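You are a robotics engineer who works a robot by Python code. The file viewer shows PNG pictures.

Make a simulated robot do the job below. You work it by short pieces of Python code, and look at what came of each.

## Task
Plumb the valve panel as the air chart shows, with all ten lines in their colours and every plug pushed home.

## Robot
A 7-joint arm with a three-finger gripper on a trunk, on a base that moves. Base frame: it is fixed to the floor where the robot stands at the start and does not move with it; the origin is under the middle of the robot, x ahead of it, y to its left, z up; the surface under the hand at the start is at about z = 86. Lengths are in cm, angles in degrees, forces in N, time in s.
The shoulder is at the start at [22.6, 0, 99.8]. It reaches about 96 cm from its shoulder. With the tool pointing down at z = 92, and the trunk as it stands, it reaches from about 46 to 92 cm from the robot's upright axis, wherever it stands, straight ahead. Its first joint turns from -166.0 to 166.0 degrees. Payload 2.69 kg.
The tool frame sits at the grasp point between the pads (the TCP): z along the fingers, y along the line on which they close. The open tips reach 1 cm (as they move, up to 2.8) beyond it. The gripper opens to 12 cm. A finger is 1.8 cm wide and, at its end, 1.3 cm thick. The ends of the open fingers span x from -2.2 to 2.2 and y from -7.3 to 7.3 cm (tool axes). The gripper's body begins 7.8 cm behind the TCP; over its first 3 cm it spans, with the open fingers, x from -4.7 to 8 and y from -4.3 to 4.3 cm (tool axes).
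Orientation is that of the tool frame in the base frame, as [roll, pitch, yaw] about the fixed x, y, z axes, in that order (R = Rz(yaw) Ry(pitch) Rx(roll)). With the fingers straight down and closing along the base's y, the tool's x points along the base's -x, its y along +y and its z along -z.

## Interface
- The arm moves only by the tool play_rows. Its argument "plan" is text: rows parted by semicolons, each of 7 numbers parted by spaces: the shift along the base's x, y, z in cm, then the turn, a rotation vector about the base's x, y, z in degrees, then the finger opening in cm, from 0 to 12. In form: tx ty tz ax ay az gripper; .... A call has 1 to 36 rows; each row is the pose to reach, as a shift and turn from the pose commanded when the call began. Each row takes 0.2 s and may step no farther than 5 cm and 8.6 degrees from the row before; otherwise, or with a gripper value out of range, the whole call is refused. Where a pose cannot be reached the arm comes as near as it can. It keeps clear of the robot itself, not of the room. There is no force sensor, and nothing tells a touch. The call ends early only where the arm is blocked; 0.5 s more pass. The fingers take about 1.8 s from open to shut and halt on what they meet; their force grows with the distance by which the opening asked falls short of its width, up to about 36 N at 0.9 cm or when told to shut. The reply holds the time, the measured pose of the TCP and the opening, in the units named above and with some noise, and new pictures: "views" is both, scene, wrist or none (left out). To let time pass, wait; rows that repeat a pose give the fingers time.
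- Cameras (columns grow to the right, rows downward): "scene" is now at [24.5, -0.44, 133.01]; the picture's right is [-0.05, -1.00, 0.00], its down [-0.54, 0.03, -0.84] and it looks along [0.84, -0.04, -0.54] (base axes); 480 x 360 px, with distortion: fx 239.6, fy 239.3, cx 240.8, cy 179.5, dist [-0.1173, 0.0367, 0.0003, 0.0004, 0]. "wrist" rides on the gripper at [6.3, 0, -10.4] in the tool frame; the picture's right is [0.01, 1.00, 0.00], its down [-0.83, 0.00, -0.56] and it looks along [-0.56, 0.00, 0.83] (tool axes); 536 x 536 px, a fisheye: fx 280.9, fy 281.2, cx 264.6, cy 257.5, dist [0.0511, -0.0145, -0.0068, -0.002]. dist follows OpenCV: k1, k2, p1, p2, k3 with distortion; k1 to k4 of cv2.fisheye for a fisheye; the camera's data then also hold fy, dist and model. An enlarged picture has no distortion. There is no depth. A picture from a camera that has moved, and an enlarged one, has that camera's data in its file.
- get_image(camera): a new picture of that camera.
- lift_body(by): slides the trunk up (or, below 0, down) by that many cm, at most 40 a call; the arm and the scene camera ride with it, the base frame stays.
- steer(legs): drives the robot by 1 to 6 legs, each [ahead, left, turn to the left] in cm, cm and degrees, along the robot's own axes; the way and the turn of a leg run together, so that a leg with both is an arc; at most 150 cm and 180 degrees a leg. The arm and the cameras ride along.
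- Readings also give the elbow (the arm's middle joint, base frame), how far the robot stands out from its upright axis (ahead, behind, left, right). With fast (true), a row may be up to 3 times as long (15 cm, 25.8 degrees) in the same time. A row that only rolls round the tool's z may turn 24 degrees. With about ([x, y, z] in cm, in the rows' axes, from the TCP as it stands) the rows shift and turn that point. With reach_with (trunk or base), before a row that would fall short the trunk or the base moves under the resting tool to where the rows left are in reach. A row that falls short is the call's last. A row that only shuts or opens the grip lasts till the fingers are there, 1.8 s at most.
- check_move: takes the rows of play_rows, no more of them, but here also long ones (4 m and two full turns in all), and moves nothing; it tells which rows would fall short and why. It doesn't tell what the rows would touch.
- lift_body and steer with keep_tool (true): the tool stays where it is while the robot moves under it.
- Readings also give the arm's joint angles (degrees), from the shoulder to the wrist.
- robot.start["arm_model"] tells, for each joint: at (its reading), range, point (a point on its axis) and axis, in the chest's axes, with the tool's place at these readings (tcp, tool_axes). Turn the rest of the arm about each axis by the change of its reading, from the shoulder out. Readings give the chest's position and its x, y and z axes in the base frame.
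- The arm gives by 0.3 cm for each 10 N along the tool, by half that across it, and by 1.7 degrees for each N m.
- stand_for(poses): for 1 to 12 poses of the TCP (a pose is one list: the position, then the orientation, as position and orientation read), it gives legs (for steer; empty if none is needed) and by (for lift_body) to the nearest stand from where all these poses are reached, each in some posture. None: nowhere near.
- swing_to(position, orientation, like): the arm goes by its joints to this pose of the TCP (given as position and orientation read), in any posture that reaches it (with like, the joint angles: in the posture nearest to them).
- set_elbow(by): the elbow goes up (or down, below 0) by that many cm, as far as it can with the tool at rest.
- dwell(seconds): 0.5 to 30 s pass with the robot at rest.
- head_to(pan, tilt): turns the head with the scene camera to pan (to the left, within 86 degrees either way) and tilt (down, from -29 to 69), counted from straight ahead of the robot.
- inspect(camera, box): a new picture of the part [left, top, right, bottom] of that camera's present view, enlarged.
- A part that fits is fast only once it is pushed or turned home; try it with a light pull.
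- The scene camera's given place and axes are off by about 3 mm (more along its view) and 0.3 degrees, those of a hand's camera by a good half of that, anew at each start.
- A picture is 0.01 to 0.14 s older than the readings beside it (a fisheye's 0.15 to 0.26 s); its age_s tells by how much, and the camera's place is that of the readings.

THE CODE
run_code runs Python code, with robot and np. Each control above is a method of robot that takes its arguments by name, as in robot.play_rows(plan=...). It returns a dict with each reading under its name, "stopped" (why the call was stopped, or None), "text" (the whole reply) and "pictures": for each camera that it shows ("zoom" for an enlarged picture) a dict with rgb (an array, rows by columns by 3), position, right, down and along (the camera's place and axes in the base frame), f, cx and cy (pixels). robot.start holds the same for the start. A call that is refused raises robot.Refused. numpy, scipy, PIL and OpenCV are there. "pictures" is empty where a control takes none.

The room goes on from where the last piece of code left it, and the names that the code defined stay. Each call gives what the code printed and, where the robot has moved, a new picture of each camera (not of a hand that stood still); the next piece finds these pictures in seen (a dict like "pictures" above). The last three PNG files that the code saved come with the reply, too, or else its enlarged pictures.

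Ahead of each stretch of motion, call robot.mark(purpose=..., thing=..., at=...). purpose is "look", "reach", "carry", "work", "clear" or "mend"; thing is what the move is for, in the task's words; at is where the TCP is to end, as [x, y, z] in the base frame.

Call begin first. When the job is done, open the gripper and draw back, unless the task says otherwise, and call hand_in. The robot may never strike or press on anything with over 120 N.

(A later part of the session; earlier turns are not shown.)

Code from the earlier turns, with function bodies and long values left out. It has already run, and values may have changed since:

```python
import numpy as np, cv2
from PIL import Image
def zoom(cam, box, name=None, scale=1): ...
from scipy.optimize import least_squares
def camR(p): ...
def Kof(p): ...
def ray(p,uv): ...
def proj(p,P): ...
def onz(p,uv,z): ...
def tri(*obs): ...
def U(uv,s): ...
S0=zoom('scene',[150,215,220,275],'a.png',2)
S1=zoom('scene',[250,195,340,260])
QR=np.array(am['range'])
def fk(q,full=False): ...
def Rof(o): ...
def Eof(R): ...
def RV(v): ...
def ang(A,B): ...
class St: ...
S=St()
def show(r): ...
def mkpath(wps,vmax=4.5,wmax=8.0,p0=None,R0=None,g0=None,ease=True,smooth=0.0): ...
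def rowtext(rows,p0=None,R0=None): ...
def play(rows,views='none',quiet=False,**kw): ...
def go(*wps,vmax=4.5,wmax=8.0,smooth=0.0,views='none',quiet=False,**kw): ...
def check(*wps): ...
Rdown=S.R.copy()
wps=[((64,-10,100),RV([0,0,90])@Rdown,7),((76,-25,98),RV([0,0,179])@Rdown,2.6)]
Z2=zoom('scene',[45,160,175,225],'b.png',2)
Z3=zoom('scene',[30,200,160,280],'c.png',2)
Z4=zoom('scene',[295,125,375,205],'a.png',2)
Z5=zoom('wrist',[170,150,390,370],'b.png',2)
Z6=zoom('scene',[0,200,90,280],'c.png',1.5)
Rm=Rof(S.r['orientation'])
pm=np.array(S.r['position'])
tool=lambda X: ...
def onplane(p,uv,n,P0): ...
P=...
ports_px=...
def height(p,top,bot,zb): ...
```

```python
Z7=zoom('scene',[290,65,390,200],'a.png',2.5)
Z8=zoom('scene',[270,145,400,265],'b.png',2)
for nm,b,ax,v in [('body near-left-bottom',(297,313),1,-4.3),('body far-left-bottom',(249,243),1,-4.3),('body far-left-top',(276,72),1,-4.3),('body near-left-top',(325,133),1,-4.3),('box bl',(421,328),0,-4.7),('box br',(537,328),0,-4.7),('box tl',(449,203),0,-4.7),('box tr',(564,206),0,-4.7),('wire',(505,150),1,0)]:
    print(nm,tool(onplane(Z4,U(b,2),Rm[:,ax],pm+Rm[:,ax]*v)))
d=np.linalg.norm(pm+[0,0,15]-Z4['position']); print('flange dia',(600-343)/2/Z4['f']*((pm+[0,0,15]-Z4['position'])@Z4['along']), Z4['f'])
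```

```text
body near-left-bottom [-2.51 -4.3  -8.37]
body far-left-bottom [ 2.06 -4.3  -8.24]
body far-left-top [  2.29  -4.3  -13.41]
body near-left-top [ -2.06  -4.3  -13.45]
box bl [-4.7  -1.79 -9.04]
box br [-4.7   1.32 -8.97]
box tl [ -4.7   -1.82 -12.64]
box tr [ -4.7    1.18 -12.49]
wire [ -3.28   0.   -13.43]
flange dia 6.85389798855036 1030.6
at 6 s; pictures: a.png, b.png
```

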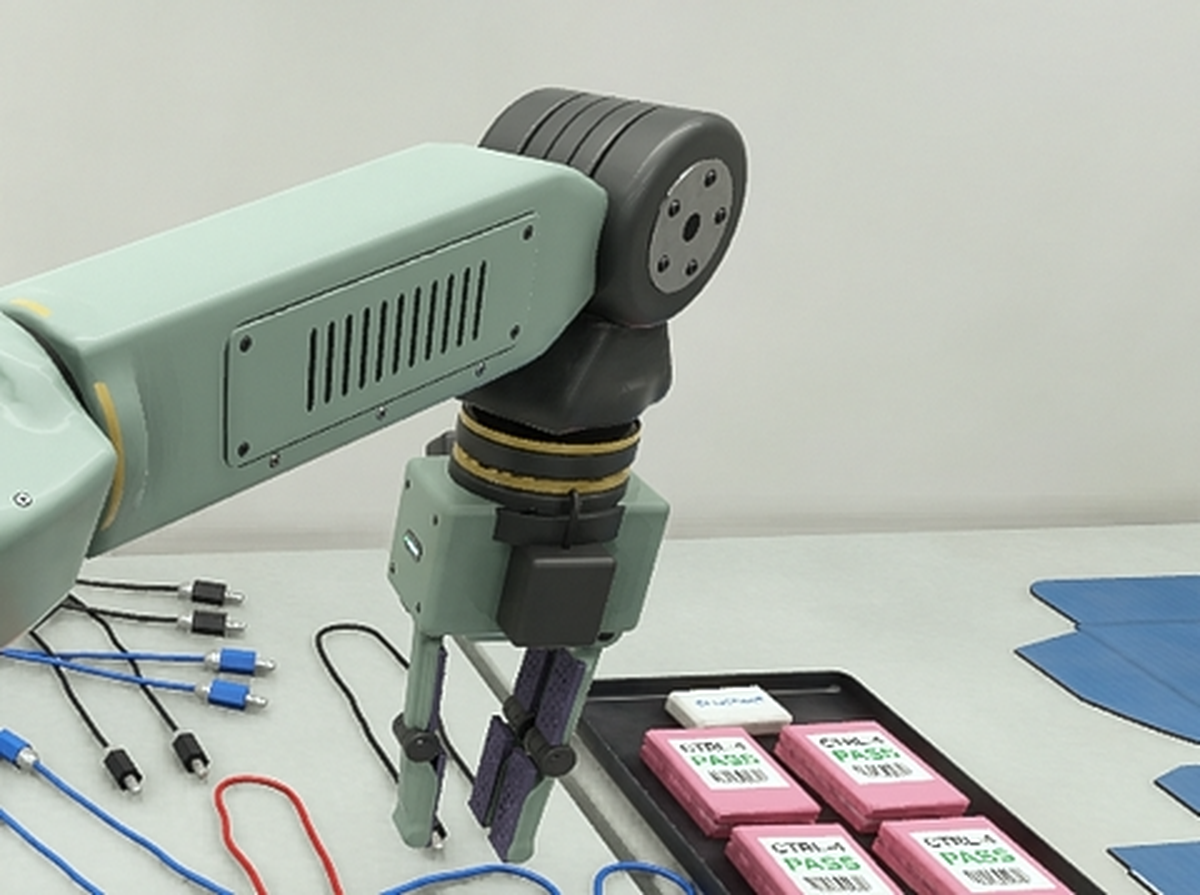

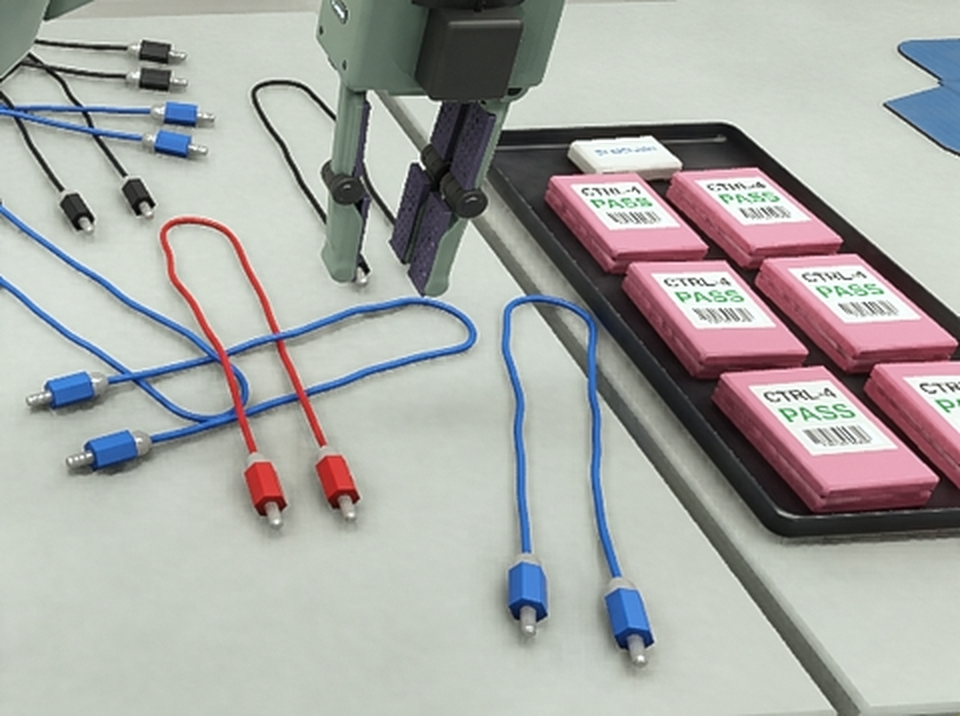

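```python
def plen(p,pts,s,z=86.2):
    P=onz(p,U(pts,s),z); return round(np.linalg.norm(np.diff(P,axis=0),axis=1).sum(),1),P[0],P[-1]
print('blue1',plen(Z8,[(526,553),(522,480),(517,440),(520,400),(508,360),(507,315),(520,300),(545,298),(575,307),(592,325),(593,370),(597,430),(595,470),(602,530),(617,577)],2))
print('red',plen(Z8,[(254,452),(240,415),(230,370),(205,325),(173,275),(163,235),(175,221),(205,220),(235,237),(258,285),(275,325),(283,360),(305,405),(326,447)],2))
print('blue2',plen(Z8,[(107,380),(210,358),(260,342),(340,315),(410,301),(440,303),(468,320),(471,342),(420,355),(370,366),(310,388),(240,412),(150,439)],2))
sc=seen['scene']
print('table edge',onz(sc,[(5,288),(100,284),(160,281),(280,275),(393,265)],86.0))
print('plate',onz(sc,[(5,273),(100,271),(160,270)],86.8), onz(S0,U([(778,614),(805,50)],2),86.8))
def toolR(d,zt):
    """tool z=zt, tool x opposite to d (the plug's nipple direction)"""
    z=np.array(zt,float); z/=np.linalg.norm(z); x=-(np.array(d,float)-z*(z@np.array(d,float))); x/=np.linalg.norm(x); return np.array([x,np.cross(z,x),z]).T
def Rins(az,a):
    h=np.array([np.cos(np.radians(az)),np.sin(np.radians(az)),0]); a=np.radians(a)
    return toolR([0,0,-1],h*np.cos(a)+np.array([0,0,-1])*np.sin(a))
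def Rpick(daz,a):
    d=np.array([np.cos(np.radians(daz)),np.sin(np.radians(daz)),0]); a=np.radians(a)
    return toolR(d,d*np.sin(a)+np.array([0,0,-1])*np.cos(a))
def chestT(base=(0,0,0),z=99.8):
    T=np.eye(4); T[:3,:3]=RV([0,0,base[2]]); T[:3,3]=np.array([base[0],base[1],z])+T[:3,:3]@[12.55,0.1,0]; return T
def ik(p,R,q,C,elb=None,n=60):
    q=np.array(q,float); Ci=np.linalg.inv(C); pt=Ci[:3,:3]@p+Ci[:3,3]; Rt=Ci[:3,:3]@R
    for it in range(n):
        T,pts,axs=fk(q,True)
        e=np.r_[pt-T[:3,3],20*cv2.Rodrigues(Rt@T[:3,:3].T)[0].ravel()]
        J=np.vstack([np.cross(axs,T[:3,3]-pts).T,20*axs.T])
        if elb is not None:
            Je=np.zeros(7); Je[:3]=np.cross(axs[:3],pts[3]-pts[:3])[:,2]; J=np.vstack([J,0.3*Je]); e=np.r_[e,0.3*(elb-C[2,3]-pts[3][2])]
        dq=J.T@np.linalg.solve(J@J.T+1.0*np.eye(len(e)),e); m=np.abs(dq).max()
        q=np.clip(q+np.degrees(dq)*min(1,0.3/max(m,1e-9)),QR[:,0],QR[:,1])
        if m<1e-4: break
    T,pts,_=fk(q,True); return q,np.linalg.norm(e[:6]),C[:3,:3]@pts[3]+C[:3,3]
qs=np.array(robot.start['joint angles'])
for base in [(0,0,0),(0,10,0),(0,20,0),(5,10,0)]:
    C=chestT(base); print('base',base)
    for nm,p,R in [('V1A',(69,41,92.5),Rins(0,6)),('V4B',(63.5,28.7,92.5),Rins(0,6)),('V4Bback',(50,28.7,96),Rins(0,6)),('hang',(54,33,70),Rins(0,35)),('SGB',(87,54,94),Rins(0,38)),('BPB',(87,17,94),Rins(0,38))]:
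        for el in (110,) if nm!='hang' else (110,100):
            q,e,E=ik(np.array(p,float),R,qs,C,el,150); print('  ',nm,q.round(0),round(e,2),E.round(0))
```

```text
blue1 (np.float64(44.9), array([ 66.18, -30.18,  86.2 ]), array([ 64.59, -33.66,  86.2 ]))
red (np.float64(44.3), array([ 73.34, -19.46,  86.2 ]), array([ 73.52, -23.15,  86.2 ]))
blue2 (np.float64(45.7), array([ 79.17, -13.04,  86.2 ]), array([ 74.53, -14.46,  86.2 ]))
table edge [[ 54.85  51.2   86.  ]
 [ 55.68  29.54  86.  ]
 [ 56.38  16.01  86.  ]
 [ 56.85 -10.94  86.  ]
 [ 57.27 -38.88  86.  ]]
plate [[58.19 53.45 86.8 ]
 [58.57 30.47 86.8 ]
 [58.73 16.35 86.8 ]] [[59.01  4.86 86.8 ]
 [75.41  5.16 86.8 ]]
base (0, 0, 0)
   V1A [-110.  109.  112.  110.  -82.   21.  162.] 0.0 [ 14.  34. 110.]
   V4B [-122.  109.  108.  135. -119.   22.  172.] 11.53 [  7.  31. 110.]
   V4Bback [-152.  107.   99.  144.  -55.   16.  144.] 0.0 [ -6.  19. 110.]
   hang [-115.  110.  134.  127.   72.  -13.   22.] 0.0 [ 10.  33. 110.]
   hang [-128.   93.  120.  127.  113.    9.   -7.] 0.0 [  3.  30. 100.]
   SGB [-57. 111. 147.  32. -17.  49.  62.] 2.92 [ 43.  28. 110.]
   BPB [-74. 106.  90. 104. 109.  44. -47.] 0.0 [ 36.  32. 110.]
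base (0, 10, 0)
   V1A [-112.  109.  109.  126. -122.   22.  172.] 11.12 [ 13.  43. 110.]
   V4B [-116.  108.  107.  147.   31.  -35.   55.] 2.19 [ 10.  43. 110.]
   V4Bback [-163.  107.   95.  147.  -81.   12.  171.] 16.27 [ -9.  24. 110.]
   hang [-111.  111.  137.  141.   37.  -26.   58.] 0.0 [ 12.  43. 110.]
   hang [-126.   93.  126.  141.  164.   20.  -63.] 2.44 [  3.  41. 100.]
   SGB [-76. 108. 103.  66.  51.  35.  22.] 0.0 [ 34.  43. 110.]
   BPB [-65. 106.  88. 110. 118.  53. -61.] 0.0 [ 40.  40. 110.]
base (0, 20, 0)
   V1A [-107.  108.  107.  140.   29.  -34.   53.] 0.0 [ 15.  54. 110.]
   V4B [-104.  108.  107.  147.   18.  -56.   67.] 13.67 [ 17.  54. 110.]
   V4Bback [-164.  106.   86.  147.   63.  -12.   22.] 29.26 [-10.  33. 110.]
   hang [-102.  111.  147.  147.  164.   60. -118.] 29.71 [ 17.  54. 110.]
   hang [-116.   94.  136.  147.  164.   44.  -87.] 16.15 [  9.  54. 100.]
   SGB [-79. 107.  96.  85.  79.  34.  -8.] 0.0 [ 32.  53. 110.]
   BPB [-53. 106.  88. 111. 123.  62. -72.] 0.0 [ 46.  45. 110.]
base (5, 10, 0)
   V1A [-121.  108.  108.  131. -112.   20.  172.] 8.68 [ 13.  41. 110.]
   V4B [-129.  108.  107.  147.   41.  -29.   50.] 8.15 [  8.  39. 110.]
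   V4Bback [-164.  107.   96.  147.  -46.   17.  139.] 11.45 [ -5.  23. 110.]
   hang [-122.  111.  139.  144.   48.  -22.   56.] 0.0 [ 11.  41. 110.]
   hang [-138.   94.  128.  144.  161.   14.  -46.] 0.0 [  3.  36. 100.]
   SGB [-86. 107.  99.  77.  57.  35.  18.] 0.0 [ 34.  44. 110.]
   BPB [-71. 106.  85. 119. 119.  56. -65.] 0.0 [ 42.  42. 110.]
at 6 s; pictures: none, as the robot has not moved
```

```python
def sim(rows,q,C,elb=None,pr=4):
    out=[]
    for i,(p,R,g) in enumerate(rows):
        q,e,E=ik(p,R,q,C,elb,25); out.append((q,e,E))
        if pr and (i%pr==0 or i==len(rows)-1 or e>0.3): print('  ',i,p.round(0),q.round(0),round(e,2),E.round(0))
    return q
C=chestT()
rows=mkpath(wps,p0=np.array(robot.start['position']),R0=Rdown,g0=12,smooth=2)
sim(rows,qs,C,None,8); print(S.r['joint angles'])
q=np.array(S.r['joint angles'])
Rp=Rpick(188,6); pp=np.array([64.5,-30.5,88.7])
path=[(pp,Rp,2.6),(pp+[0,0,8],Rp,1),((52,0,102),Rins(-15,50),1),((52,42,99),Rins(-18,12),1),((69,38,93),Rins(-18,6),1),((52,42,97),Rins(-18,15),3),((42,40,78),Rins(-10,35),3),((54,35,64),Rins(-10,35),3),((45,35,90),Rins(0,35),1),((60,25,106),Rins(0,38),1),((81,17,95),Rins(0,38),1)]
sim(mkpath(path),q,C,None,3)
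```

```text
0 [ 56.   5. 100.] [-75. 110.  61. 121.  57. 103. 122.] 0.0 [ 34.  32. 114.]
   8 [ 62.  -6. 100.] [-59. 124.  73. 112.  53.  91.  56.] 0.0 [ 41.  23. 121.]
   16 [ 69. -17.  99.] [-33. 124.  87.  93.  56.  91. -10.] 0.0 [ 49.  14. 120.]
   23 [ 76. -25.  98.] [-12. 123. 102.  70.  55.  91. -54.] 0.0 [ 53.   3. 119.]
[-13.1, 116.5, 91.8, 70.8, 64.3, 96.9, -58.1]
   0 [ 75. -26.  97.] [-13. 116.  92.  73.  64.  96. -61.] 0.0 [ 55.   4. 115.]
   3 [ 65. -30.  89.] [-13. 113.  94.  91.  61.  87. -84.] 0.0 [ 56.   4. 114.]
   6 [ 63. -26.  97.] [-23. 121.  84.  99.  58.  89. -83.] 0.0 [ 52.   9. 119.]
   9 [ 58. -14. 100.] [-55. 122.  62. 129.  67.  82. -78.] 0.0 [ 42.  23. 120.]
   12 [ 53.  -2. 102.] [-84. 101.  39. 147.  72.  85. -60.] 1.13 [ 28.  35. 109.]
   13 [ 52.   3. 102.] [-91.  90.  36. 147.  74.  86. -49.] 2.9 [ 24.  36. 103.]
   14 [ 52.   7. 102.] [-97.  79.  37. 147.  76.  88. -38.] 2.81 [20. 36. 96.]
   15 [ 52.  11. 101.] [-102.   70.   37.  147.   78.   89.  -26.] 1.44 [17. 35. 90.]
   18 [ 52.  25. 100.] [-110.   52.   38.  135.   80.   89.    5.] 0.0 [14. 29. 80.]
   21 [52. 38. 99.] [-108.   47.   34.  112.   77.   87.   30.] 0.0 [16. 28. 78.]
   24 [61. 40. 96.] [-100.   44.   37.  104.   81.   77.   39.] 0.0 [20. 27. 76.]
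   27 [65. 39. 94.] [-96.  42.  39. 103.  84.  73.  41.] 0.0 [22. 26. 75.]
   30 [52. 42. 97.] [-107.   47.   34.  105.   76.   88.   37.] 0.0 [16. 28. 78.]
   33 [46. 41. 85.] [-119.   36.   41.  113.   88.   98.   41.] 0.0 [13. 22. 72.]
   36 [45. 39. 74.] [-127.   22.   49.  117.  104.  102.   50.] 0.0 [15. 14. 67.]
   39 [53. 35. 65.] [-125.    9.   57.  113.  119.   94.   59.] 0.0 [21.  8. 65.]
   42 [50. 35. 76.] [-124.   18.   52.  126.  112.   99.   40.] 0.0 [18. 12. 66.]
   45 [46. 35. 88.] [-122.   35.   42.  133.   97.  101.   19.] 0.0 [13. 21. 72.]
   48 [52. 30. 98.] [-108.   53.   39.  135.   96.   97.   -5.] 0.0 [15. 30. 81.]
   51 [ 61.  25. 106.] [-93.  72.  38. 129.  97.  94. -23.] 0.0 [23. 35. 91.]
   54 [ 72.  20. 100.] [-82.  71.  52. 125. 114.  87. -27.] 0.0 [30. 34. 90.]
   57 [81. 17. 95.] [-71.  70.  60. 115. 126.  80. -29.] 0.0 [36. 32. 89.]
at 6 s; pictures: none, as the robot has not moved
```

```python
ZT=86.0; HP=0.65
def plug_from(p,tip,cab,z=None):
    z=ZT+HP if z is None else z
    A=onz(p,tip,z); B=onz(p,cab,z); d=(A-B); L=np.linalg.norm(d); d/=L
    c=(A-d*2.3+B+d*2.25)/2
    return c,np.degrees(np.arctan2(d[1],d[0])),L
c,az,L=plug_from(Z8,U((529,632),2),U((526,553),2)); print(c,az,L)
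TIP=2.75
def pickpose(c,az,a=6,dth=-1.1,clear=0.0,zt=None):
    """TCP pose: the thumb's tip centre dth along the plug, the lowest finger corner clear above the surface"""
    zt=ZT if zt is None else zt
    R=Rpick(az,a); d=np.array([np.cos(np.radians(az)),np.sin(np.radians(az)),0])
    t=np.array(c,float)+d*dth; t[2]=zt+clear+2.2*abs(np.sin(np.radians(a)))
    return t-R[:,2]*TIP,R
p,R=pickpose(c,az); print(p)
robot.mark(purpose='reach',thing='blue line, first plug',at=p.round(1).tolist())
r=go((p+[0,0,3.5],R,2.3))
def wz(name,box=(190,130,370,310),s=2): return zoom('wrist',box,name,s)
Wz=wz('a.png')
for i in range(3):
    rr=robot.get_image(camera='wrist'); print([k for k in rr.keys()], rr['pictures']['wrist']['position'])
```

```text
[ 63.63 -29.03  86.65] 158.00687268883496 4.680022697073306
[ 64.92 -29.55  88.96]
t 7.1 pos [64.79, -29.56, 92.44] ori [179.8, 5.9, -21.9] gap 2.25 
 q [-12.8, 113.1, 89.3, 89.2, 61.9, 94.2, -55.1] elb [55.5, 3.96, 113.87] base [0.09, -0.03, -0.1] chest [12.53, 0.09, 99.77] stop None
 err [-0.13 -0.01 -0.02] 0.25
['stopped', 'text', 'taken', 'pictures'] [ 71.77 -32.28 102.44]
['stopped', 'text', 'taken', 'pictures'] [ 71.77 -32.28 102.44]
['stopped', 'text', 'taken', 'pictures'] [ 71.77 -32.28 102.44]
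at 7 s; pictures: scene, wrist, a.png
```

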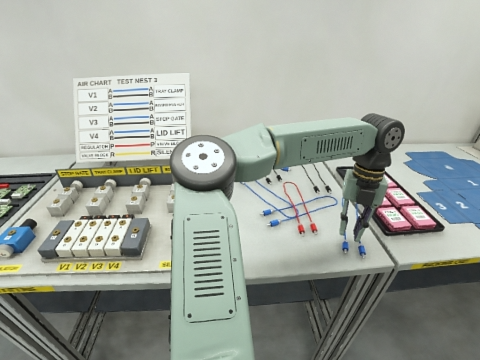

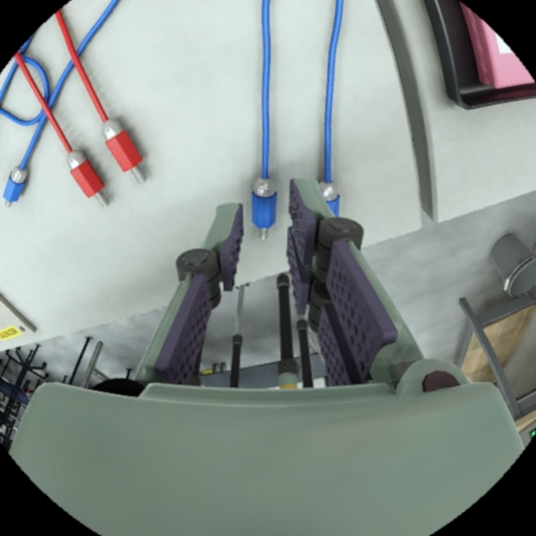

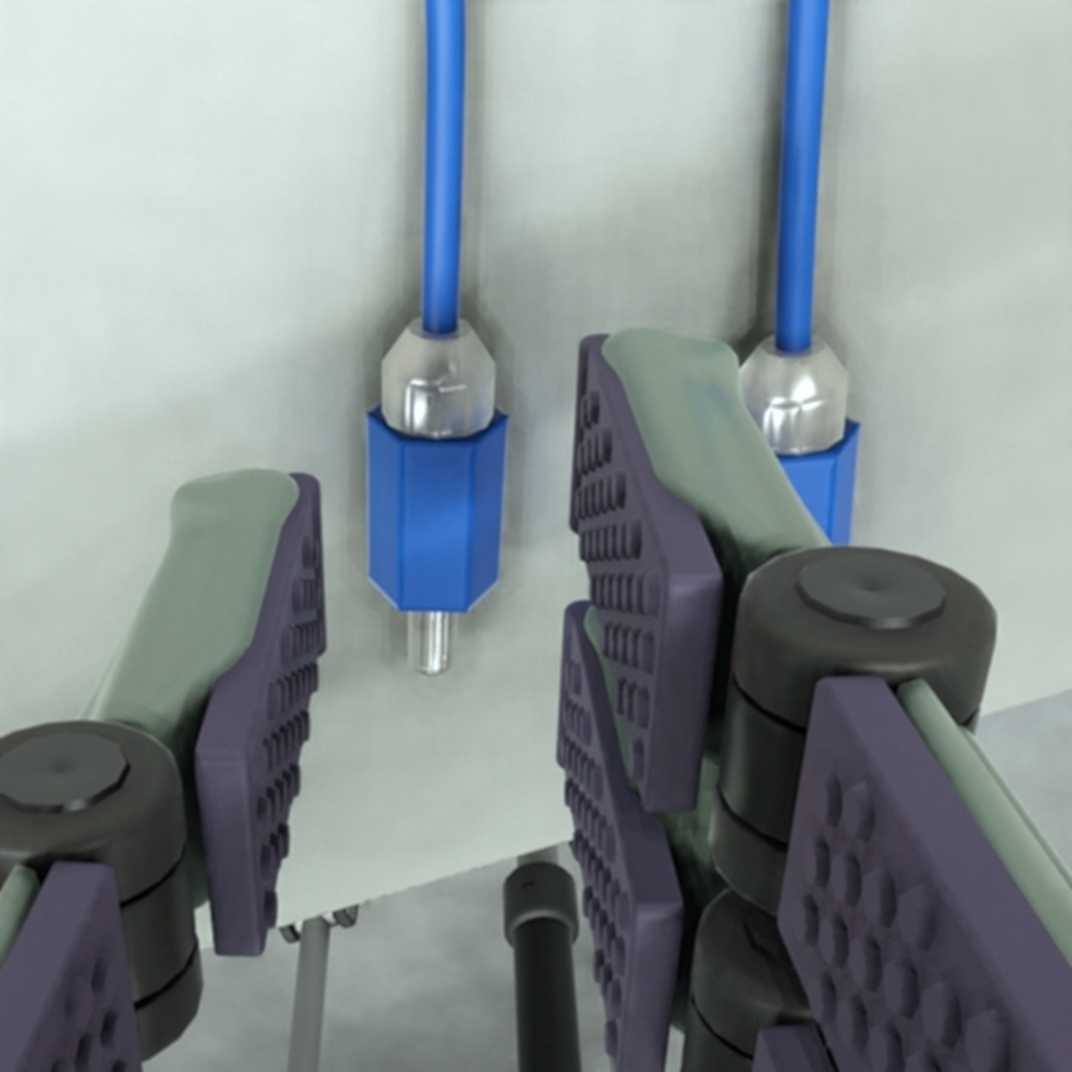

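```python
Sz=zoom('scene',[330,222,390,267],'a.png',2); print(Sz['f'])
print(robot.get_image(camera='wrist')['text'])
```

```text
1717.4
taken
at 7 s; pictures: a.png
```

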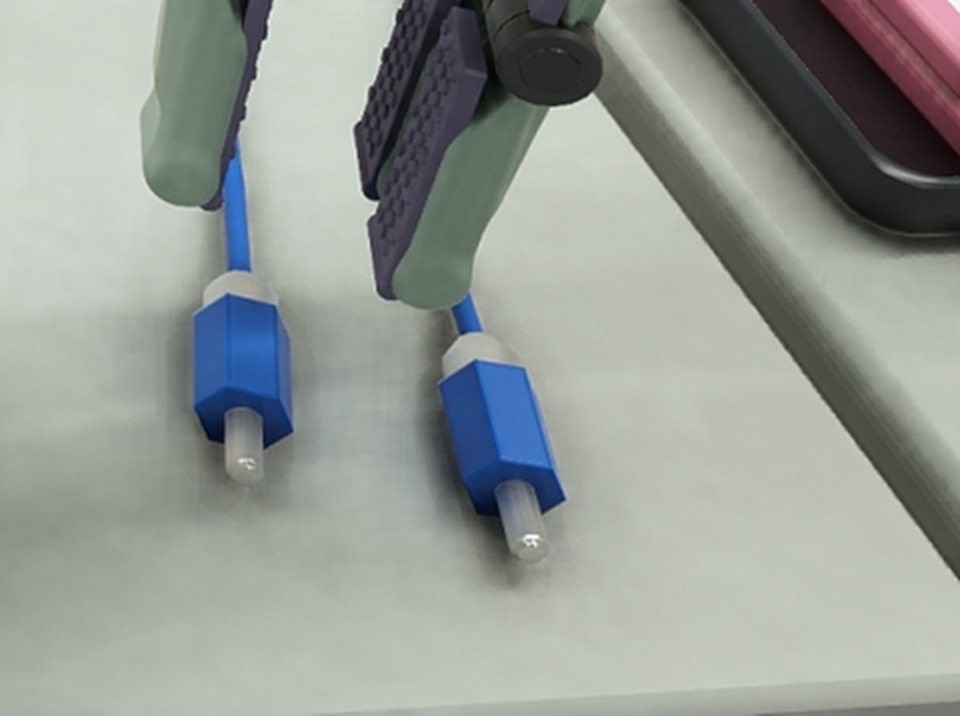

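```python
def meas(): return np.array(S.r['position']),Rof(S.r['orientation'])
pm,Rm=meas()
def hexpt(c,az,Rr,L,end,k):
    d=np.array([np.cos(np.radians(az)),np.sin(np.radians(az)),0]); l=np.cross(d,[0,0,1.])  # l: picture left (+y here)
    t=np.radians(60*k); return c+d*end*L/2+Rr*(np.cos(t)*l+np.sin(t)*np.array([0,0,1.]))
ow=[(-1,0,(366,414)),(-1,3,(508,416)),(-1,1,(401,441)),(-1,2,(472,442)),(1,0,(369,578)),(1,3,(499,581)),(1,1,(399,611)),(1,2,(467,612))]
os_=[(1,0,(194,408)),(1,1,(228,385)),(1,2,(277,396)),(1,3,(293,432)),(-1,0,(194,312)),(-1,1,(226,293)),(-1,2,(274,304)),(-1,3,(289,342))]
fw=[(2.2,1,(583,339)),(0.4,1,(570,525)),(-0.4,1,(567,608)),(-2.2,1,(558,760)),(0.9,-1,(318,480)),(-0.9,-1,(326,648))]
fs=[(2.2,1,(354,128)),(0.4,1,(365,193)),(-0.4,1,(367,224)),(-2.2,1,(378,294))]
def res(x):
    c=x[:3]; az,Rr,L=x[3:6]; dw=Rm@x[6:9]; ds=x[9:12]; zt,hg=x[12:14]; r=[]
    for e,k,uv in ow: r+=list((proj(Wz,hexpt(c,az,Rr,L,e,k)-dw)-U(uv,2))/1.0)
    for e,k,uv in os_: r+=list((proj(Sz,hexpt(c,az,Rr,L,e,k)-ds)-U(uv,2))/1.0)
    for xx,s,uv in fw: r+=list((proj(Wz,pm+Rm@[xx,s*hg,zt]-dw)-U(uv,2))/2)
    for xx,s,uv in fs: r+=list((proj(Sz,pm+Rm@[xx,s*hg,zt]-ds)-U(uv,2))/2)
    return np.r_[r,x[6:9]/0.15,ds/0.4,(zt-2.72)/0.08]
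o=least_squares(res,np.r_[c,az,.75,2.2,np.zeros(6),2.75,1.25]); print(o.x, np.abs(o.fun).max()); x=o.x
print(np.sqrt(np.diag(np.linalg.inv(o.jac.T@o.jac))))
d=np.array([np.cos(np.radians(x[3])),np.sin(np.radians(x[3])),0])
for nm,p_,uv,off in [('tipS',Sz,(245,468),x[9:12]),('tipW',Wz,(430,668),Rm@x[6:9]),('nipL',Wz,(408,630),Rm@x[6:9]),('nipR',Wz,(454,630),Rm@x[6:9]),('colL',Wz,(382,375),Rm@x[6:9]),('colR',Wz,(495,375),Rm@x[6:9]),('cab',Wz,(440,326),Rm@x[6:9]),('cabL',Wz,(424,250),Rm@x[6:9]),('cabR',Wz,(461,250),Rm@x[6:9])]:
    P=onz(p_,U(uv,2),x[2]-off[2])+off-x[:3]; print(nm,round(P@d,2),round(P@np.cross(d,[0,0,1]),2))
```

```text
[ 63.51 -28.96  86.52 157.17   0.79   2.19   0.04  -0.02   0.22  -0.13   0.13   0.03   2.66   1.18] 2.14235593981806
[0.02 0.02 0.08 0.31 0.01 0.02 0.05 0.02 0.1  0.23 0.17 0.25 0.07 0.02]
tipS 2.18 -0.03
tipW 2.42 0.02
nipL 1.84 0.31
nipR 1.83 -0.27
colL -1.56 0.62
colR -1.58 -0.63
cab -2.13 -0.01
cabL -2.96 0.17
cabR -2.97 -0.22
at 7 s; pictures: none, as the robot has not moved
```

```python
ZT=85.82; HP=0.69; TIP=2.7; DW=x[6:9].copy(); DS=x[9:12].copy()
c=x[:3].copy(); az=x[3]
p,R=pickpose(c,az,a=6,dth=-1.05,clear=-0.12); print(p)
r=go((p+[0,0,0.8],R,2.25),(p,R,2.25),vmax=1.5)
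r=go((None,None,0))
Wz=wz('a.png'); Sz=zoom('scene',[330,222,390,267],'b.png',2)
```

```text
[ 64.74 -29.47  88.62]
t 8.2 pos [64.59, -29.52, 89.01] ori [179.7, 5.6, -23.0] gap 2.25 
 q [-13.2, 109.9, 90.8, 92.0, 65.2, 91.5, -55.4] elb [56.28, 4.46, 112.1] base [0.09, -0.03, -0.1] chest [12.49, 0.07, 99.88] stop None
 err [-0.15 -0.05  0.39] 0.52
t 9.2 pos [64.51, -29.62, 88.88] ori [179.6, 5.3, -23.2] gap 1.58 
 q [-13.3, 109.9, 90.7, 92.3, 65.4, 91.2, -55.4] elb [56.25, 4.41, 111.97] base [0.09, -0.03, -0.1] chest [12.52, 0.04, 99.86] stop None
 err [-0.23 -0.15  0.26] 0.87
at 9 s; pictures: scene, wrist, a.png, b.png
```

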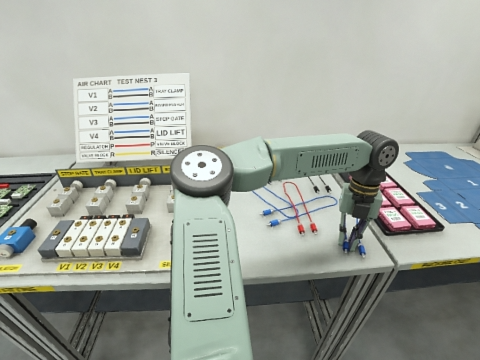

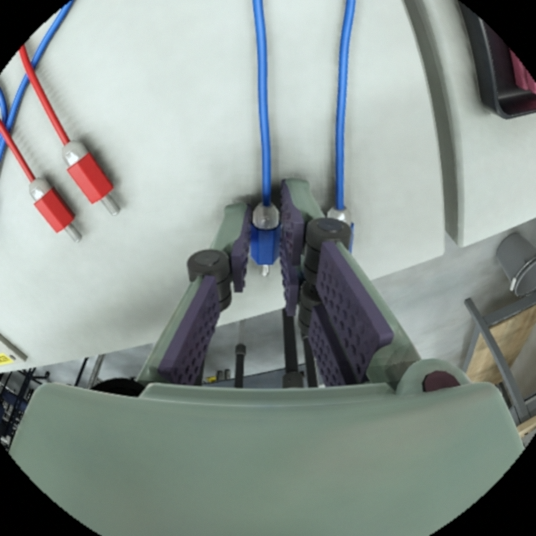

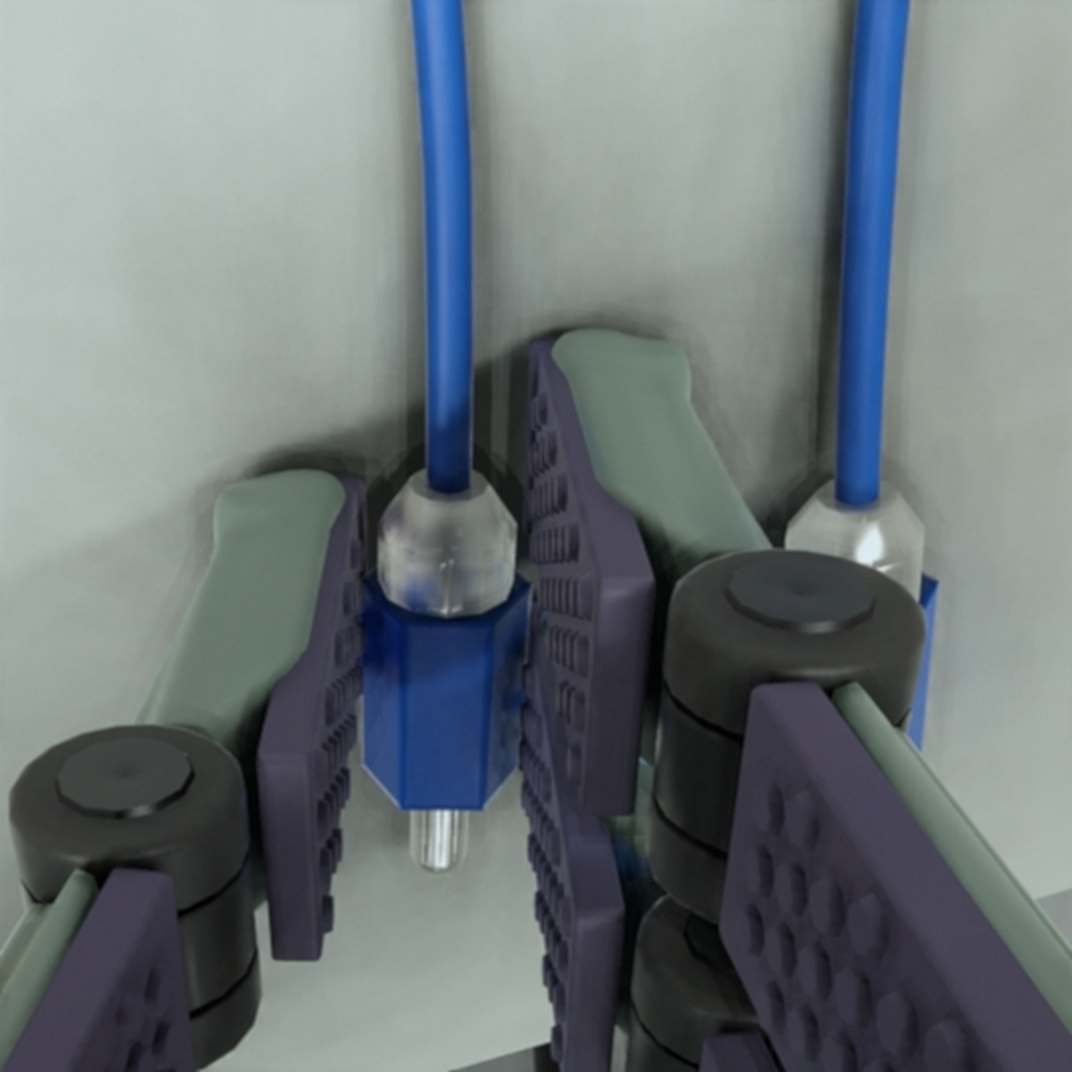

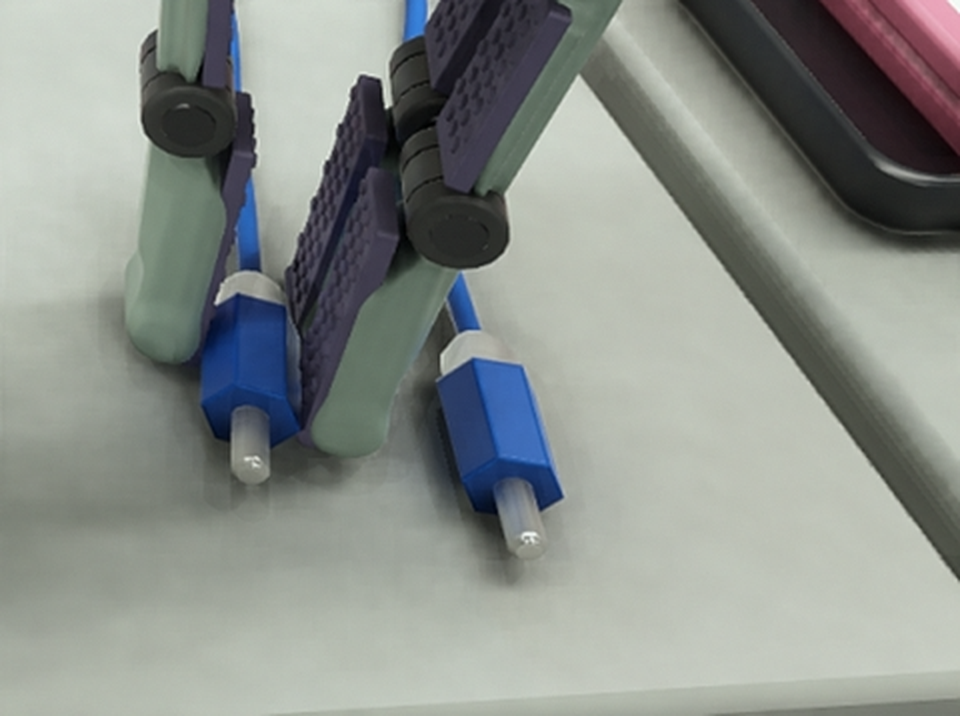

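```python
ZT=86.0
Wgrip=Wz; pg,Rg=meas()
HR=0.8; HL=2.2; NIP=2.4
def ppt(c,R,end,k):
    t=np.radians(60*k); return c+R@np.array([HR*np.cos(t),HR*np.sin(t),end*HL/2])
def fitplug(obs,c0,R0,extra=None):
    def res(x):
        c=x[:3]; R=RV(x[3:6])@R0; r=[]
        for p_,off,s,L in obs:
            for e,k,uv in L:
                X=ppt(c,R,e,k) if k is not None else c+R[:,2]*e
                r+=list(proj(p_,X-off)-U(uv,s))
        if extra: r+=list(extra(c,R))
        return np.r_[r,x[3:6]/30]
    o=least_squares(res,np.r_[c0,0,0,0]); return o.x[:3],RV(o.x[3:6])@R0,np.abs(o.fun).max()
d=np.array([np.cos(np.radians(az)),np.sin(np.radians(az)),0]); l=np.cross(d,[0,0,1.]); Rp0=np.array([l,np.cross(d,l),d]).T; print(Rp0[:,1])
cc,RR,e=fitplug([(Wz,Rg@DW,2,[(-1,0,(361,577)),(-1,3,(533,578)),(-1,1,(401,617)),(-1,2,(491,617)),(1,0,(362,763)),(1,3,(523,766)),(1,1,(401,809)),(1,2,(484,809))]),
 (Sz,DS,2,[(1,0,(201,406)),(1,1,(235,383)),(1,2,(285,393)),(1,3,(301,430)),(-1,1,(239,293)),(-1,2,(287,304))])],c,Rp0)
print(cc,RR[:,2],e); CH=Rg.T@(cc-pg); DH=Rg.T@RR[:,2]; print('in hand',CH,DH)
wps=[((62,-28,95),S.R,0),((52,-12,105),Rins(-20,80),0),((53,16,108),Rins(-18,55),0),((55,33,104),Rins(-18,20),0),((62,32,99),Rins(-18,8),0)]
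check(*wps)
robot.mark(purpose='carry',thing='blue line, first plug to V4 A',at=[69,29.6,92.5])
r=go(*wps,smooth=2)
Wz=wz('a.png')
```

```text
[-0.  0. -1.]
[ 63.51 -29.07  87.39] [-0.91  0.4   0.1 ] 24.500221607693618
in hand [-0.99 -0.12  1.59] [-1.   -0.01 -0.01]
every row is in reach
t 13.9 pos [62.02, 32.07, 98.95] ori [179.3, -81.9, -17.1] gap 1.58 
 q [-101.2, 42.6, 41.6, 118.6, 85.1, 71.6, 26.4] elb [20.08, 26.47, 75.27] base [0.09, -0.03, -0.1] chest [12.64, -0.06, 99.71] stop None
 err [ 0.02  0.07 -0.05] 0.25
at 14 s; pictures: scene, wrist, a.png
```

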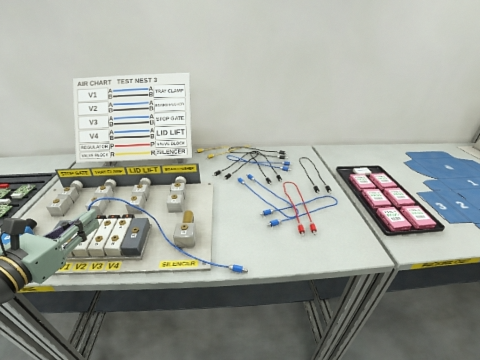

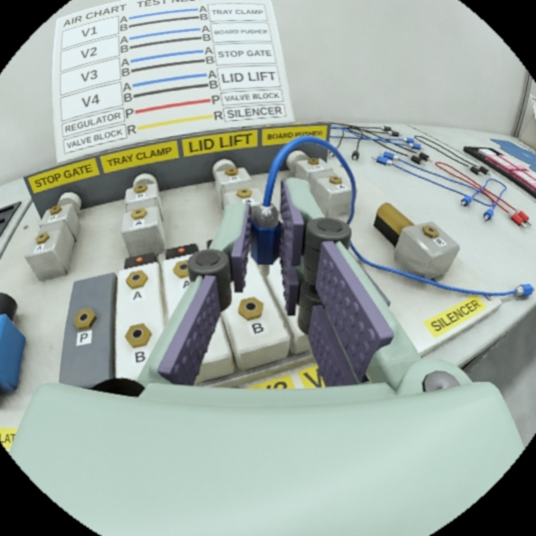

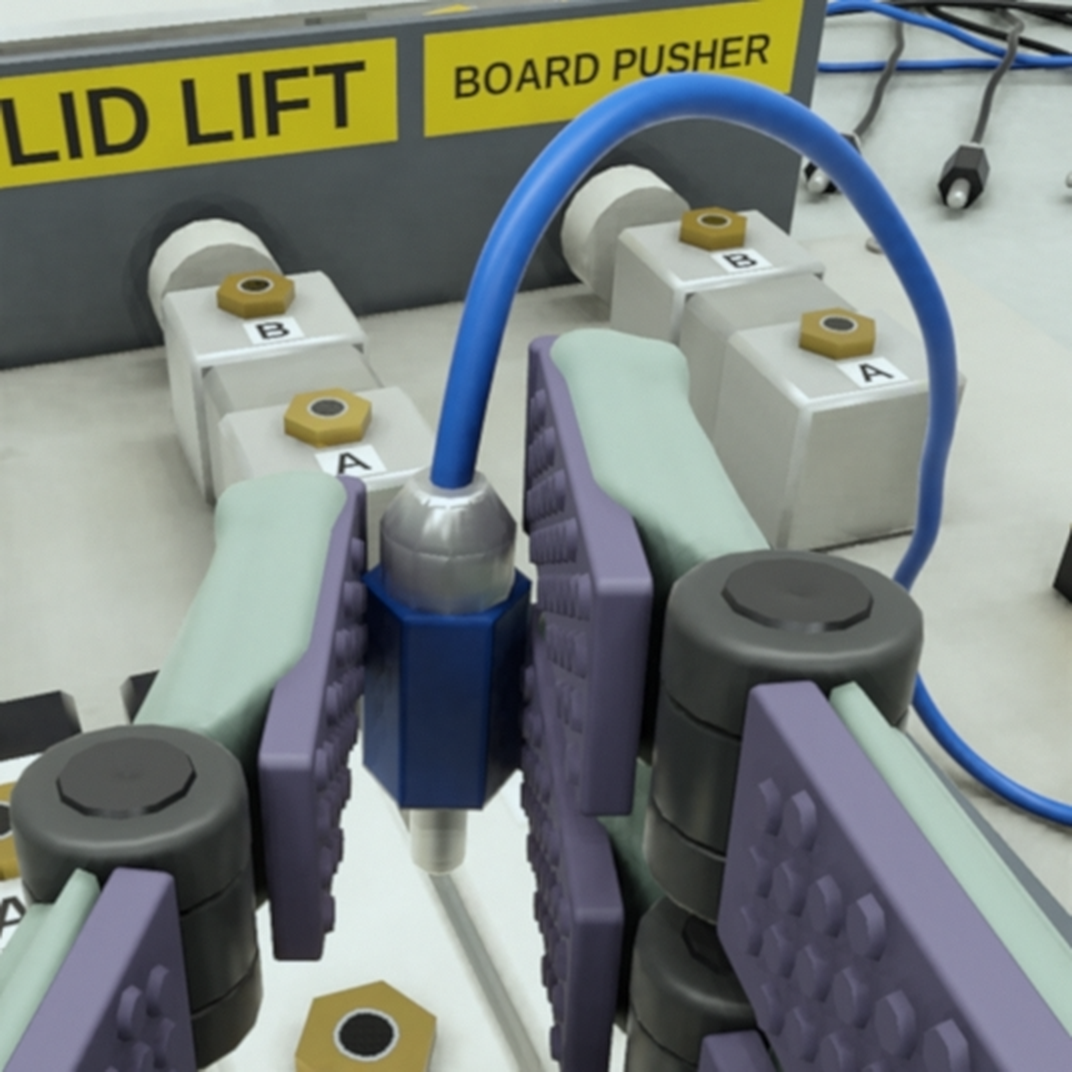

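```python
from scipy import ndimage as ndi
def ppt(c,R,end,k):
    t=np.radians(60*k); return c+R@np.array([-HR*np.cos(t),HR*np.sin(t),end*HL/2])
Rp0=np.array([-l,[0,0,1],d]).T; print(np.linalg.det(Rp0))
cc,RR,e=fitplug([(Wgrip,Rg@DW,2,[(-1,0,(361,577)),(-1,3,(533,578)),(-1,1,(401,617)),(-1,2,(491,617)),(1,0,(362,763)),(1,3,(523,766)),(1,1,(401,809)),(1,2,(484,809))]),
 (Sz,DS,2,[(1,0,(201,406)),(1,1,(235,383)),(1,2,(285,393)),(1,3,(301,430)),(-1,1,(239,293)),(-1,2,(287,304))])],c,Rp0)
print(cc,RR[:,2],e); CH=Rg.T@(cc-pg); DH=Rg.T@RR[:,2]; print('in hand',CH,DH)
def full(cam): return robot.get_image(camera=cam)['pictures'][cam]
def zat(cam,P,half,F=None,name=None,s=2):
    F=full(cam) if F is None else F; u,v=proj(F,P); H,W=F['rgb'].shape[:2]; hv=half*H/W
    u=np.clip(u,half,W-half); v=np.clip(v,hv,H-hv)
    return zoom(cam,[round(u-half),round(v-hv),round(u+half),round(v+hv)],name,s)
def hole(z,P,off=0,tol=1.0):
    uv=proj(z,np.array(P)-off); dep=(np.array(P)-z['position'])@z['along']; k=z['f']/dep
    im=ndi.gaussian_filter(z['rgb'].astype(float),(0.8,0.8,0)); 
    brass=(im[...,0]-im[...,2]>35)&(im[...,0]>=im[...,1])&(im[...,1]-im[...,2]>20)
    lab,n=ndi.label(ndi.binary_fill_holes(brass)&~brass); best=None
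    for i in range(1,n+1):
        m=lab==i
        if not 0.12*k*k<m.sum()<1.3*k*k: continue
        g=im.mean(2); lo,hi=np.percentile(g[m],[10,95]); dk=m&(g<lo+0.35*(hi-lo))
        l2,n2=ndi.label(dk)
        if n2==0: continue
        dk=ndi.binary_fill_holes(l2==1+np.argmax(ndi.sum(dk,l2,range(1,n2+1))))
        cy,cx=ndi.center_of_mass(dk); e=np.hypot(cx-uv[0],cy-uv[1])/k
        if e<tol and (best is None or e<best[1]): best=(np.array([cx,cy]),e,dk.sum()/k/k)
    return best
PORT={k:onz(p_,U(uv,2),90.2) for k,(p_,uv) in ports_px.items()}
PORT['REG']=onz(Z6,U((104,215),1.5),90.5); PORT['BP_A']=np.array([82.4,16.8,90.4]); PORT['BP_B']=np.array([88.7,16.9,90.4]); PORT['SIL']=np.array([68.4,12,90.5])
FS=full('scene'); FW=full('wrist'); pm,Rm=meas()
OBS={k:[] for k in PORT}
for k,P in PORT.items():
    zs=zat('scene',P,40,FS); hs=hole(zs,P,0,1.2)
    zw=zat('wrist',P,45,FW); hw=hole(zw,P,0,1.2)
    if hs: OBS[k].append(('s',zs,hs[0],None))
    if hw: OBS[k].append(('w',zw,hw[0],Rm))
    print(k,P,None if hs is None else round(hs[2],2),None if hw is None else round(hw[2],2), tri((zs,hs[0]),(zw,hw[0])) if hs and hw else '')
Image.fromarray(zoom('scene',[60,150,260,300])['rgb']).resize((960,716),Image.LANCZOS).save('a.png')
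```

```text
1.0
[ 63.4  -29.04  86.62] [-0.92  0.4   0.02] 2.8753836536537847
in hand [-1.03 -0.11  2.36] [-1.   -0.01  0.07]
SG_A [81.56 53.56 90.2 ] 0.17 0.21 (array([79.95, 52.11, 91.5 ]), [0.07, 0.07])
SG_B [87.95 53.78 90.2 ] 0.15 0.05 (array([86.59, 52.64, 91.19]), [0.05, 0.05])
TC_A [81.79 41.25 90.2 ] 0.18 0.2 (array([80.55, 40.37, 91.26]), [0.07, 0.07])
TC_B [88.16 41.42 90.2 ] 0.15 None 
LL_A [82.12 28.97 90.2 ] 0.17 0.18 (array([80.81, 28.33, 91.25]), [0.05, 0.05])
LL_B [88.38 29.11 90.2 ] 0.16 0.06 (array([86.89, 28.4 , 91.29]), [0.01, 0.01])
P [68.04 45.31 90.2 ] None 0.34 
V1A [71.17 40.95 90.2 ] None 0.29 
V2A [71.25 36.89 90.2 ] None None 
V3A [71.33 32.76 90.2 ] 0.21 None 
V4A [71.46 28.69 90.2 ] 0.22 None 
V1B [65.56 40.86 90.2 ] None 0.37 
V2B [65.64 36.74 90.2 ] None None 
V3B [65.73 32.66 90.2 ] 0.25 0.33 (array([65.01, 32.05, 91.07]), [0.04, 0.04])
V4B [65.82 28.57 90.2 ] 0.24 None 
R [68.49 24.21 90.2 ] 0.24 None 
REG [68.02 57.4  90.5 ] None None 
BP_A [82.4 16.8 90.4] 0.17 None 
BP_B [88.7 16.9 90.4] 0.14 None 
SIL [68.4 12.  90.5] 0.23 0.2 (array([68.29, 11.48, 91.23]), [0.03, 0.03])
at 14 s; pictures: a.png
```

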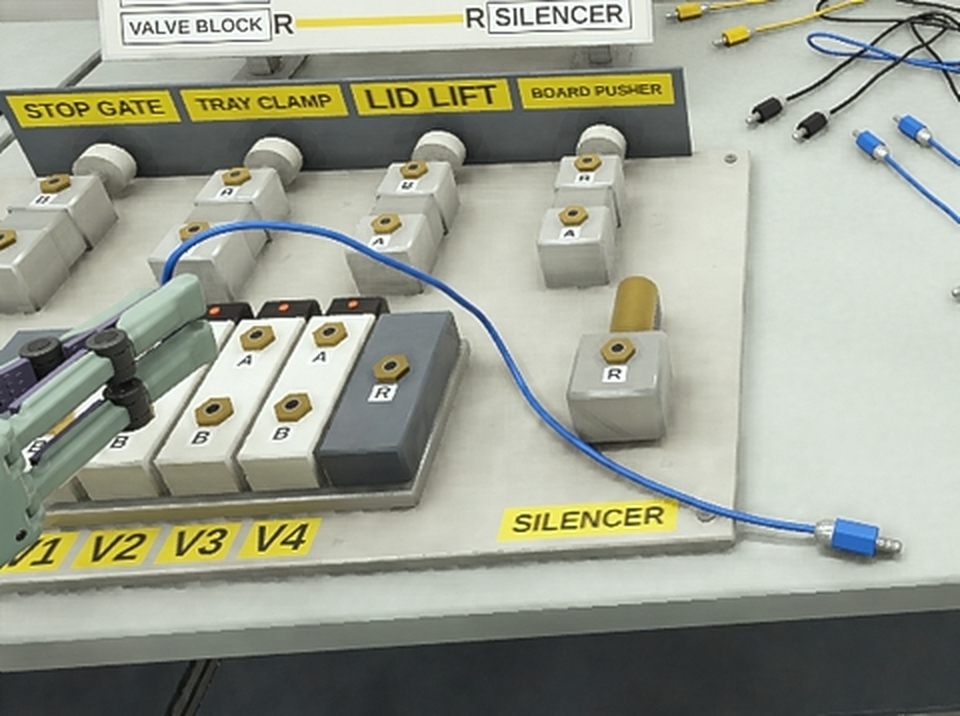

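```python
for k in PORT:
    zz=91.05 if k[0] in 'VPR' and k!='REG' else 91.2
    P=PORT[k]; o=FS['position']; PORT[k]=o+(P-o)*(zz-o[2])/(P[2]-o[2])
    for t,z_,uv,_ in OBS[k]:
        if t=='s': PORT[k]=onz(z_,uv,zz)
print({k:v.round(2).tolist() for k,v in PORT.items()})
wps=[((52,37,99),Rins(-14,12),0),((44,46,98),Rins(-10,14),0)]
check(*wps)
robot.mark(purpose='carry',thing='blue line, its free end over the front edge',at=[44,46,98])
r=go(*wps,smooth=1,vmax=3)
```

```text
{'SG_A': [80.25, 52.38, 91.2], 'SG_B': [86.51, 52.55, 91.2], 'TC_A': [80.53, 40.35, 91.2], 'TC_B': [86.75, 40.52, 91.2], 'LL_A': [80.8, 28.33, 91.2], 'LL_B': [87.02, 28.46, 91.2], 'P': [67.17, 44.4, 91.05], 'V1A': [70.24, 40.13, 91.05], 'V2A': [70.32, 36.15, 91.05], 'V3A': [70.52, 32.2, 91.05], 'V4A': [70.59, 28.17, 91.05], 'V1B': [64.75, 40.04, 91.05], 'V2B': [64.83, 36.0, 91.05], 'V3B': [64.98, 32.06, 91.05], 'V4B': [65.07, 28.04, 91.05], 'R': [67.68, 23.77, 91.05], 'REG': [67.31, 56.45, 91.2], 'BP_A': [81.04, 16.31, 91.2], 'BP_B': [87.3, 16.45, 91.2], 'SIL': [68.29, 11.48, 91.2]}
every row is in reach
t 16.4 pos [43.83, 46.16, 97.87] ori [179.4, -76.0, -9.4] gap 1.58 
 q [-116.0, 47.9, 32.0, 103.1, 74.4, 89.9, 37.9] elb [11.51, 26.81, 78.11] base [0.09, -0.03, -0.1] chest [12.64, -0.06, 99.71] stop None
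 err [-0.17  0.16 -0.13] 0.15
at 16 s; pictures: scene, wrist
```

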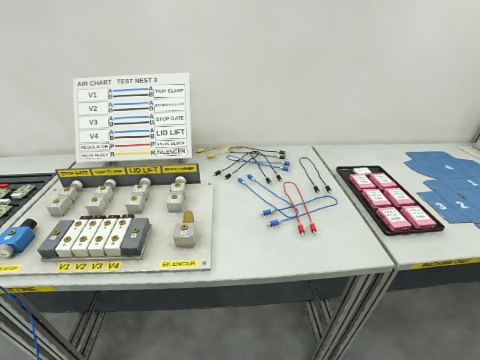

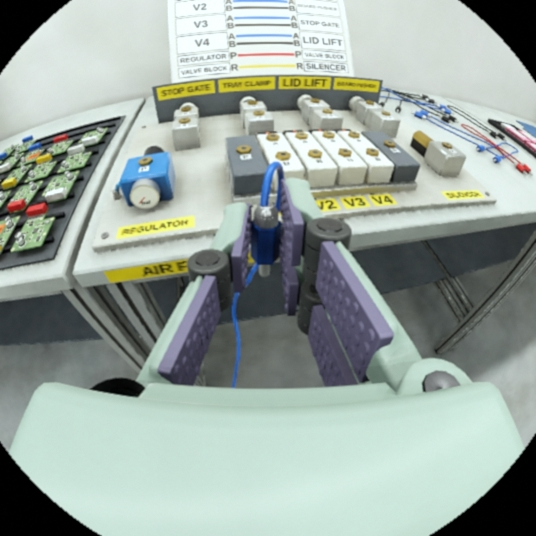

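```python
def observe(keys=None,cams='sw',tol=1.0):
    pm,Rm=meas(); out={}
    Fs={'s':full('scene') if 's' in cams else None,'w':full('wrist') if 'w' in cams else None}
    for k in keys or PORT:
        for t in cams:
            F=Fs[t]; u,v=proj(F,PORT[k]); H,W=F['rgb'].shape[:2]
            if not(3<u<W-3 and 3<v<H-3) or (PORT[k]-F['position'])@F['along']<1: continue
            z=zat('scene' if t=='s' else 'wrist',PORT[k],40 if t=='s' else 45,F); h=hole(z,PORT[k],0,tol)
            if h:
                z={a:b for a,b in z.items() if a!='rgb'}
                OBS[k].append((t,z,h[0],Rm if t=='w' else None)); out.setdefault(k,[]).append(t)
    return out
print(observe())
def bundle():
    ks=list(PORT)
    def res(x):
        dw,rw,ds,rs=x[0:3],x[3:6],x[6:9],x[9:12]; P=x[12:].reshape(-1,3); r=[]
        for i,k in enumerate(ks):
            for t,z,uv,Rm in OBS[k]:
                if t=='w': o=z['position']+Rm@dw; d=Rm@RV(rw)@Rm.T@ray(z,uv); s=0.05+0.002*np.linalg.norm(P[i]-o)
                else: o=z['position']+ds; d=RV(rs)@ray(z,uv); s=0.05
                r+=list(np.cross(d,P[i]-o)/s)
        man=[i for i,k in enumerate(ks) if k[0]=='V']; cyl=[i for i,k in enumerate(ks) if '_' in k]
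        r+=list((P[man,2]-P[man,2].mean())/0.02)+list((P[cyl,2]-P[cyl,2].mean())/0.02)+list((P[:,2]-91.15)/0.5)
        return np.r_[r,(dw-DW0)/0.1,rw/0.2,(ds-DS0)/0.3,rs/0.3]
    o=least_squares(res,np.r_[DW0,0,0,0,DS0,0,0,0,np.array([PORT[k] for k in ks]).ravel()],loss='soft_l1',f_scale=2); x=o.x
    print(x[:12],np.abs(o.fun).max()); return x[:12],{k:x[12+3*i:15+3*i] for i,k in enumerate(ks)}
DW0=DW.copy(); DS0=DS.copy()
cal,PB=bundle()
for k in PB: print(k,PB[k],len(OBS[k]))
L1=zoom('scene',[190,135,300,200],'a.png',2)
Wz=zoom('wrist',[170,130,370,400],'b.png',1.5)
```

```text
{'SG_A': ['s', 'w'], 'SG_B': ['s'], 'TC_A': ['s', 'w'], 'TC_B': ['s'], 'LL_A': ['s', 'w'], 'LL_B': ['s'], 'P': ['s', 'w'], 'V1A': ['s', 'w'], 'V2A': ['s', 'w'], 'V3A': ['s', 'w'], 'V4A': ['s', 'w'], 'V1B': ['s', 'w'], 'V2B': ['s', 'w'], 'V3B': ['s', 'w'], 'V4B': ['s', 'w'], 'R': ['s', 'w'], 'REG': ['s', 'w'], 'BP_A': ['s'], 'BP_B': ['s'], 'SIL': ['s']}
[-0.04 -0.01  0.22  0.03 -0.25  0.11  0.18  0.25  0.05  0.12  0.18 -0.25] 1.2515391804545761
SG_A [80.48 52.43 91.22] 4
SG_B [86.7  52.55 91.22] 3
TC_A [80.68 40.39 91.22] 4
TC_B [86.87 40.51 91.22] 2
LL_A [80.86 28.37 91.22] 4
LL_B [87.03 28.45 91.22] 3
P [67.26 44.42 91.28] 3
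V1A [70.36 40.19 91.25] 3
V2A [70.41 36.17 91.25] 2
V3A [70.47 32.17 91.25] 3
V4A [70.52 28.16 91.25] 3
V1B [64.86 40.08 91.25] 3
V2B [64.91 36.07 91.25] 2
V3B [64.98 32.07 91.25] 4
V4B [65.04 28.06 91.25] 3
R [67.63 23.81 91.22] 3
REG [67.54 56.63 91.31] 2
BP_A [81.03 16.36 91.22] 2
BP_B [87.23 16.47 91.22] 2
SIL [68.38 11.63 91.16] 3
at 32 s; pictures: a.png, b.png
```

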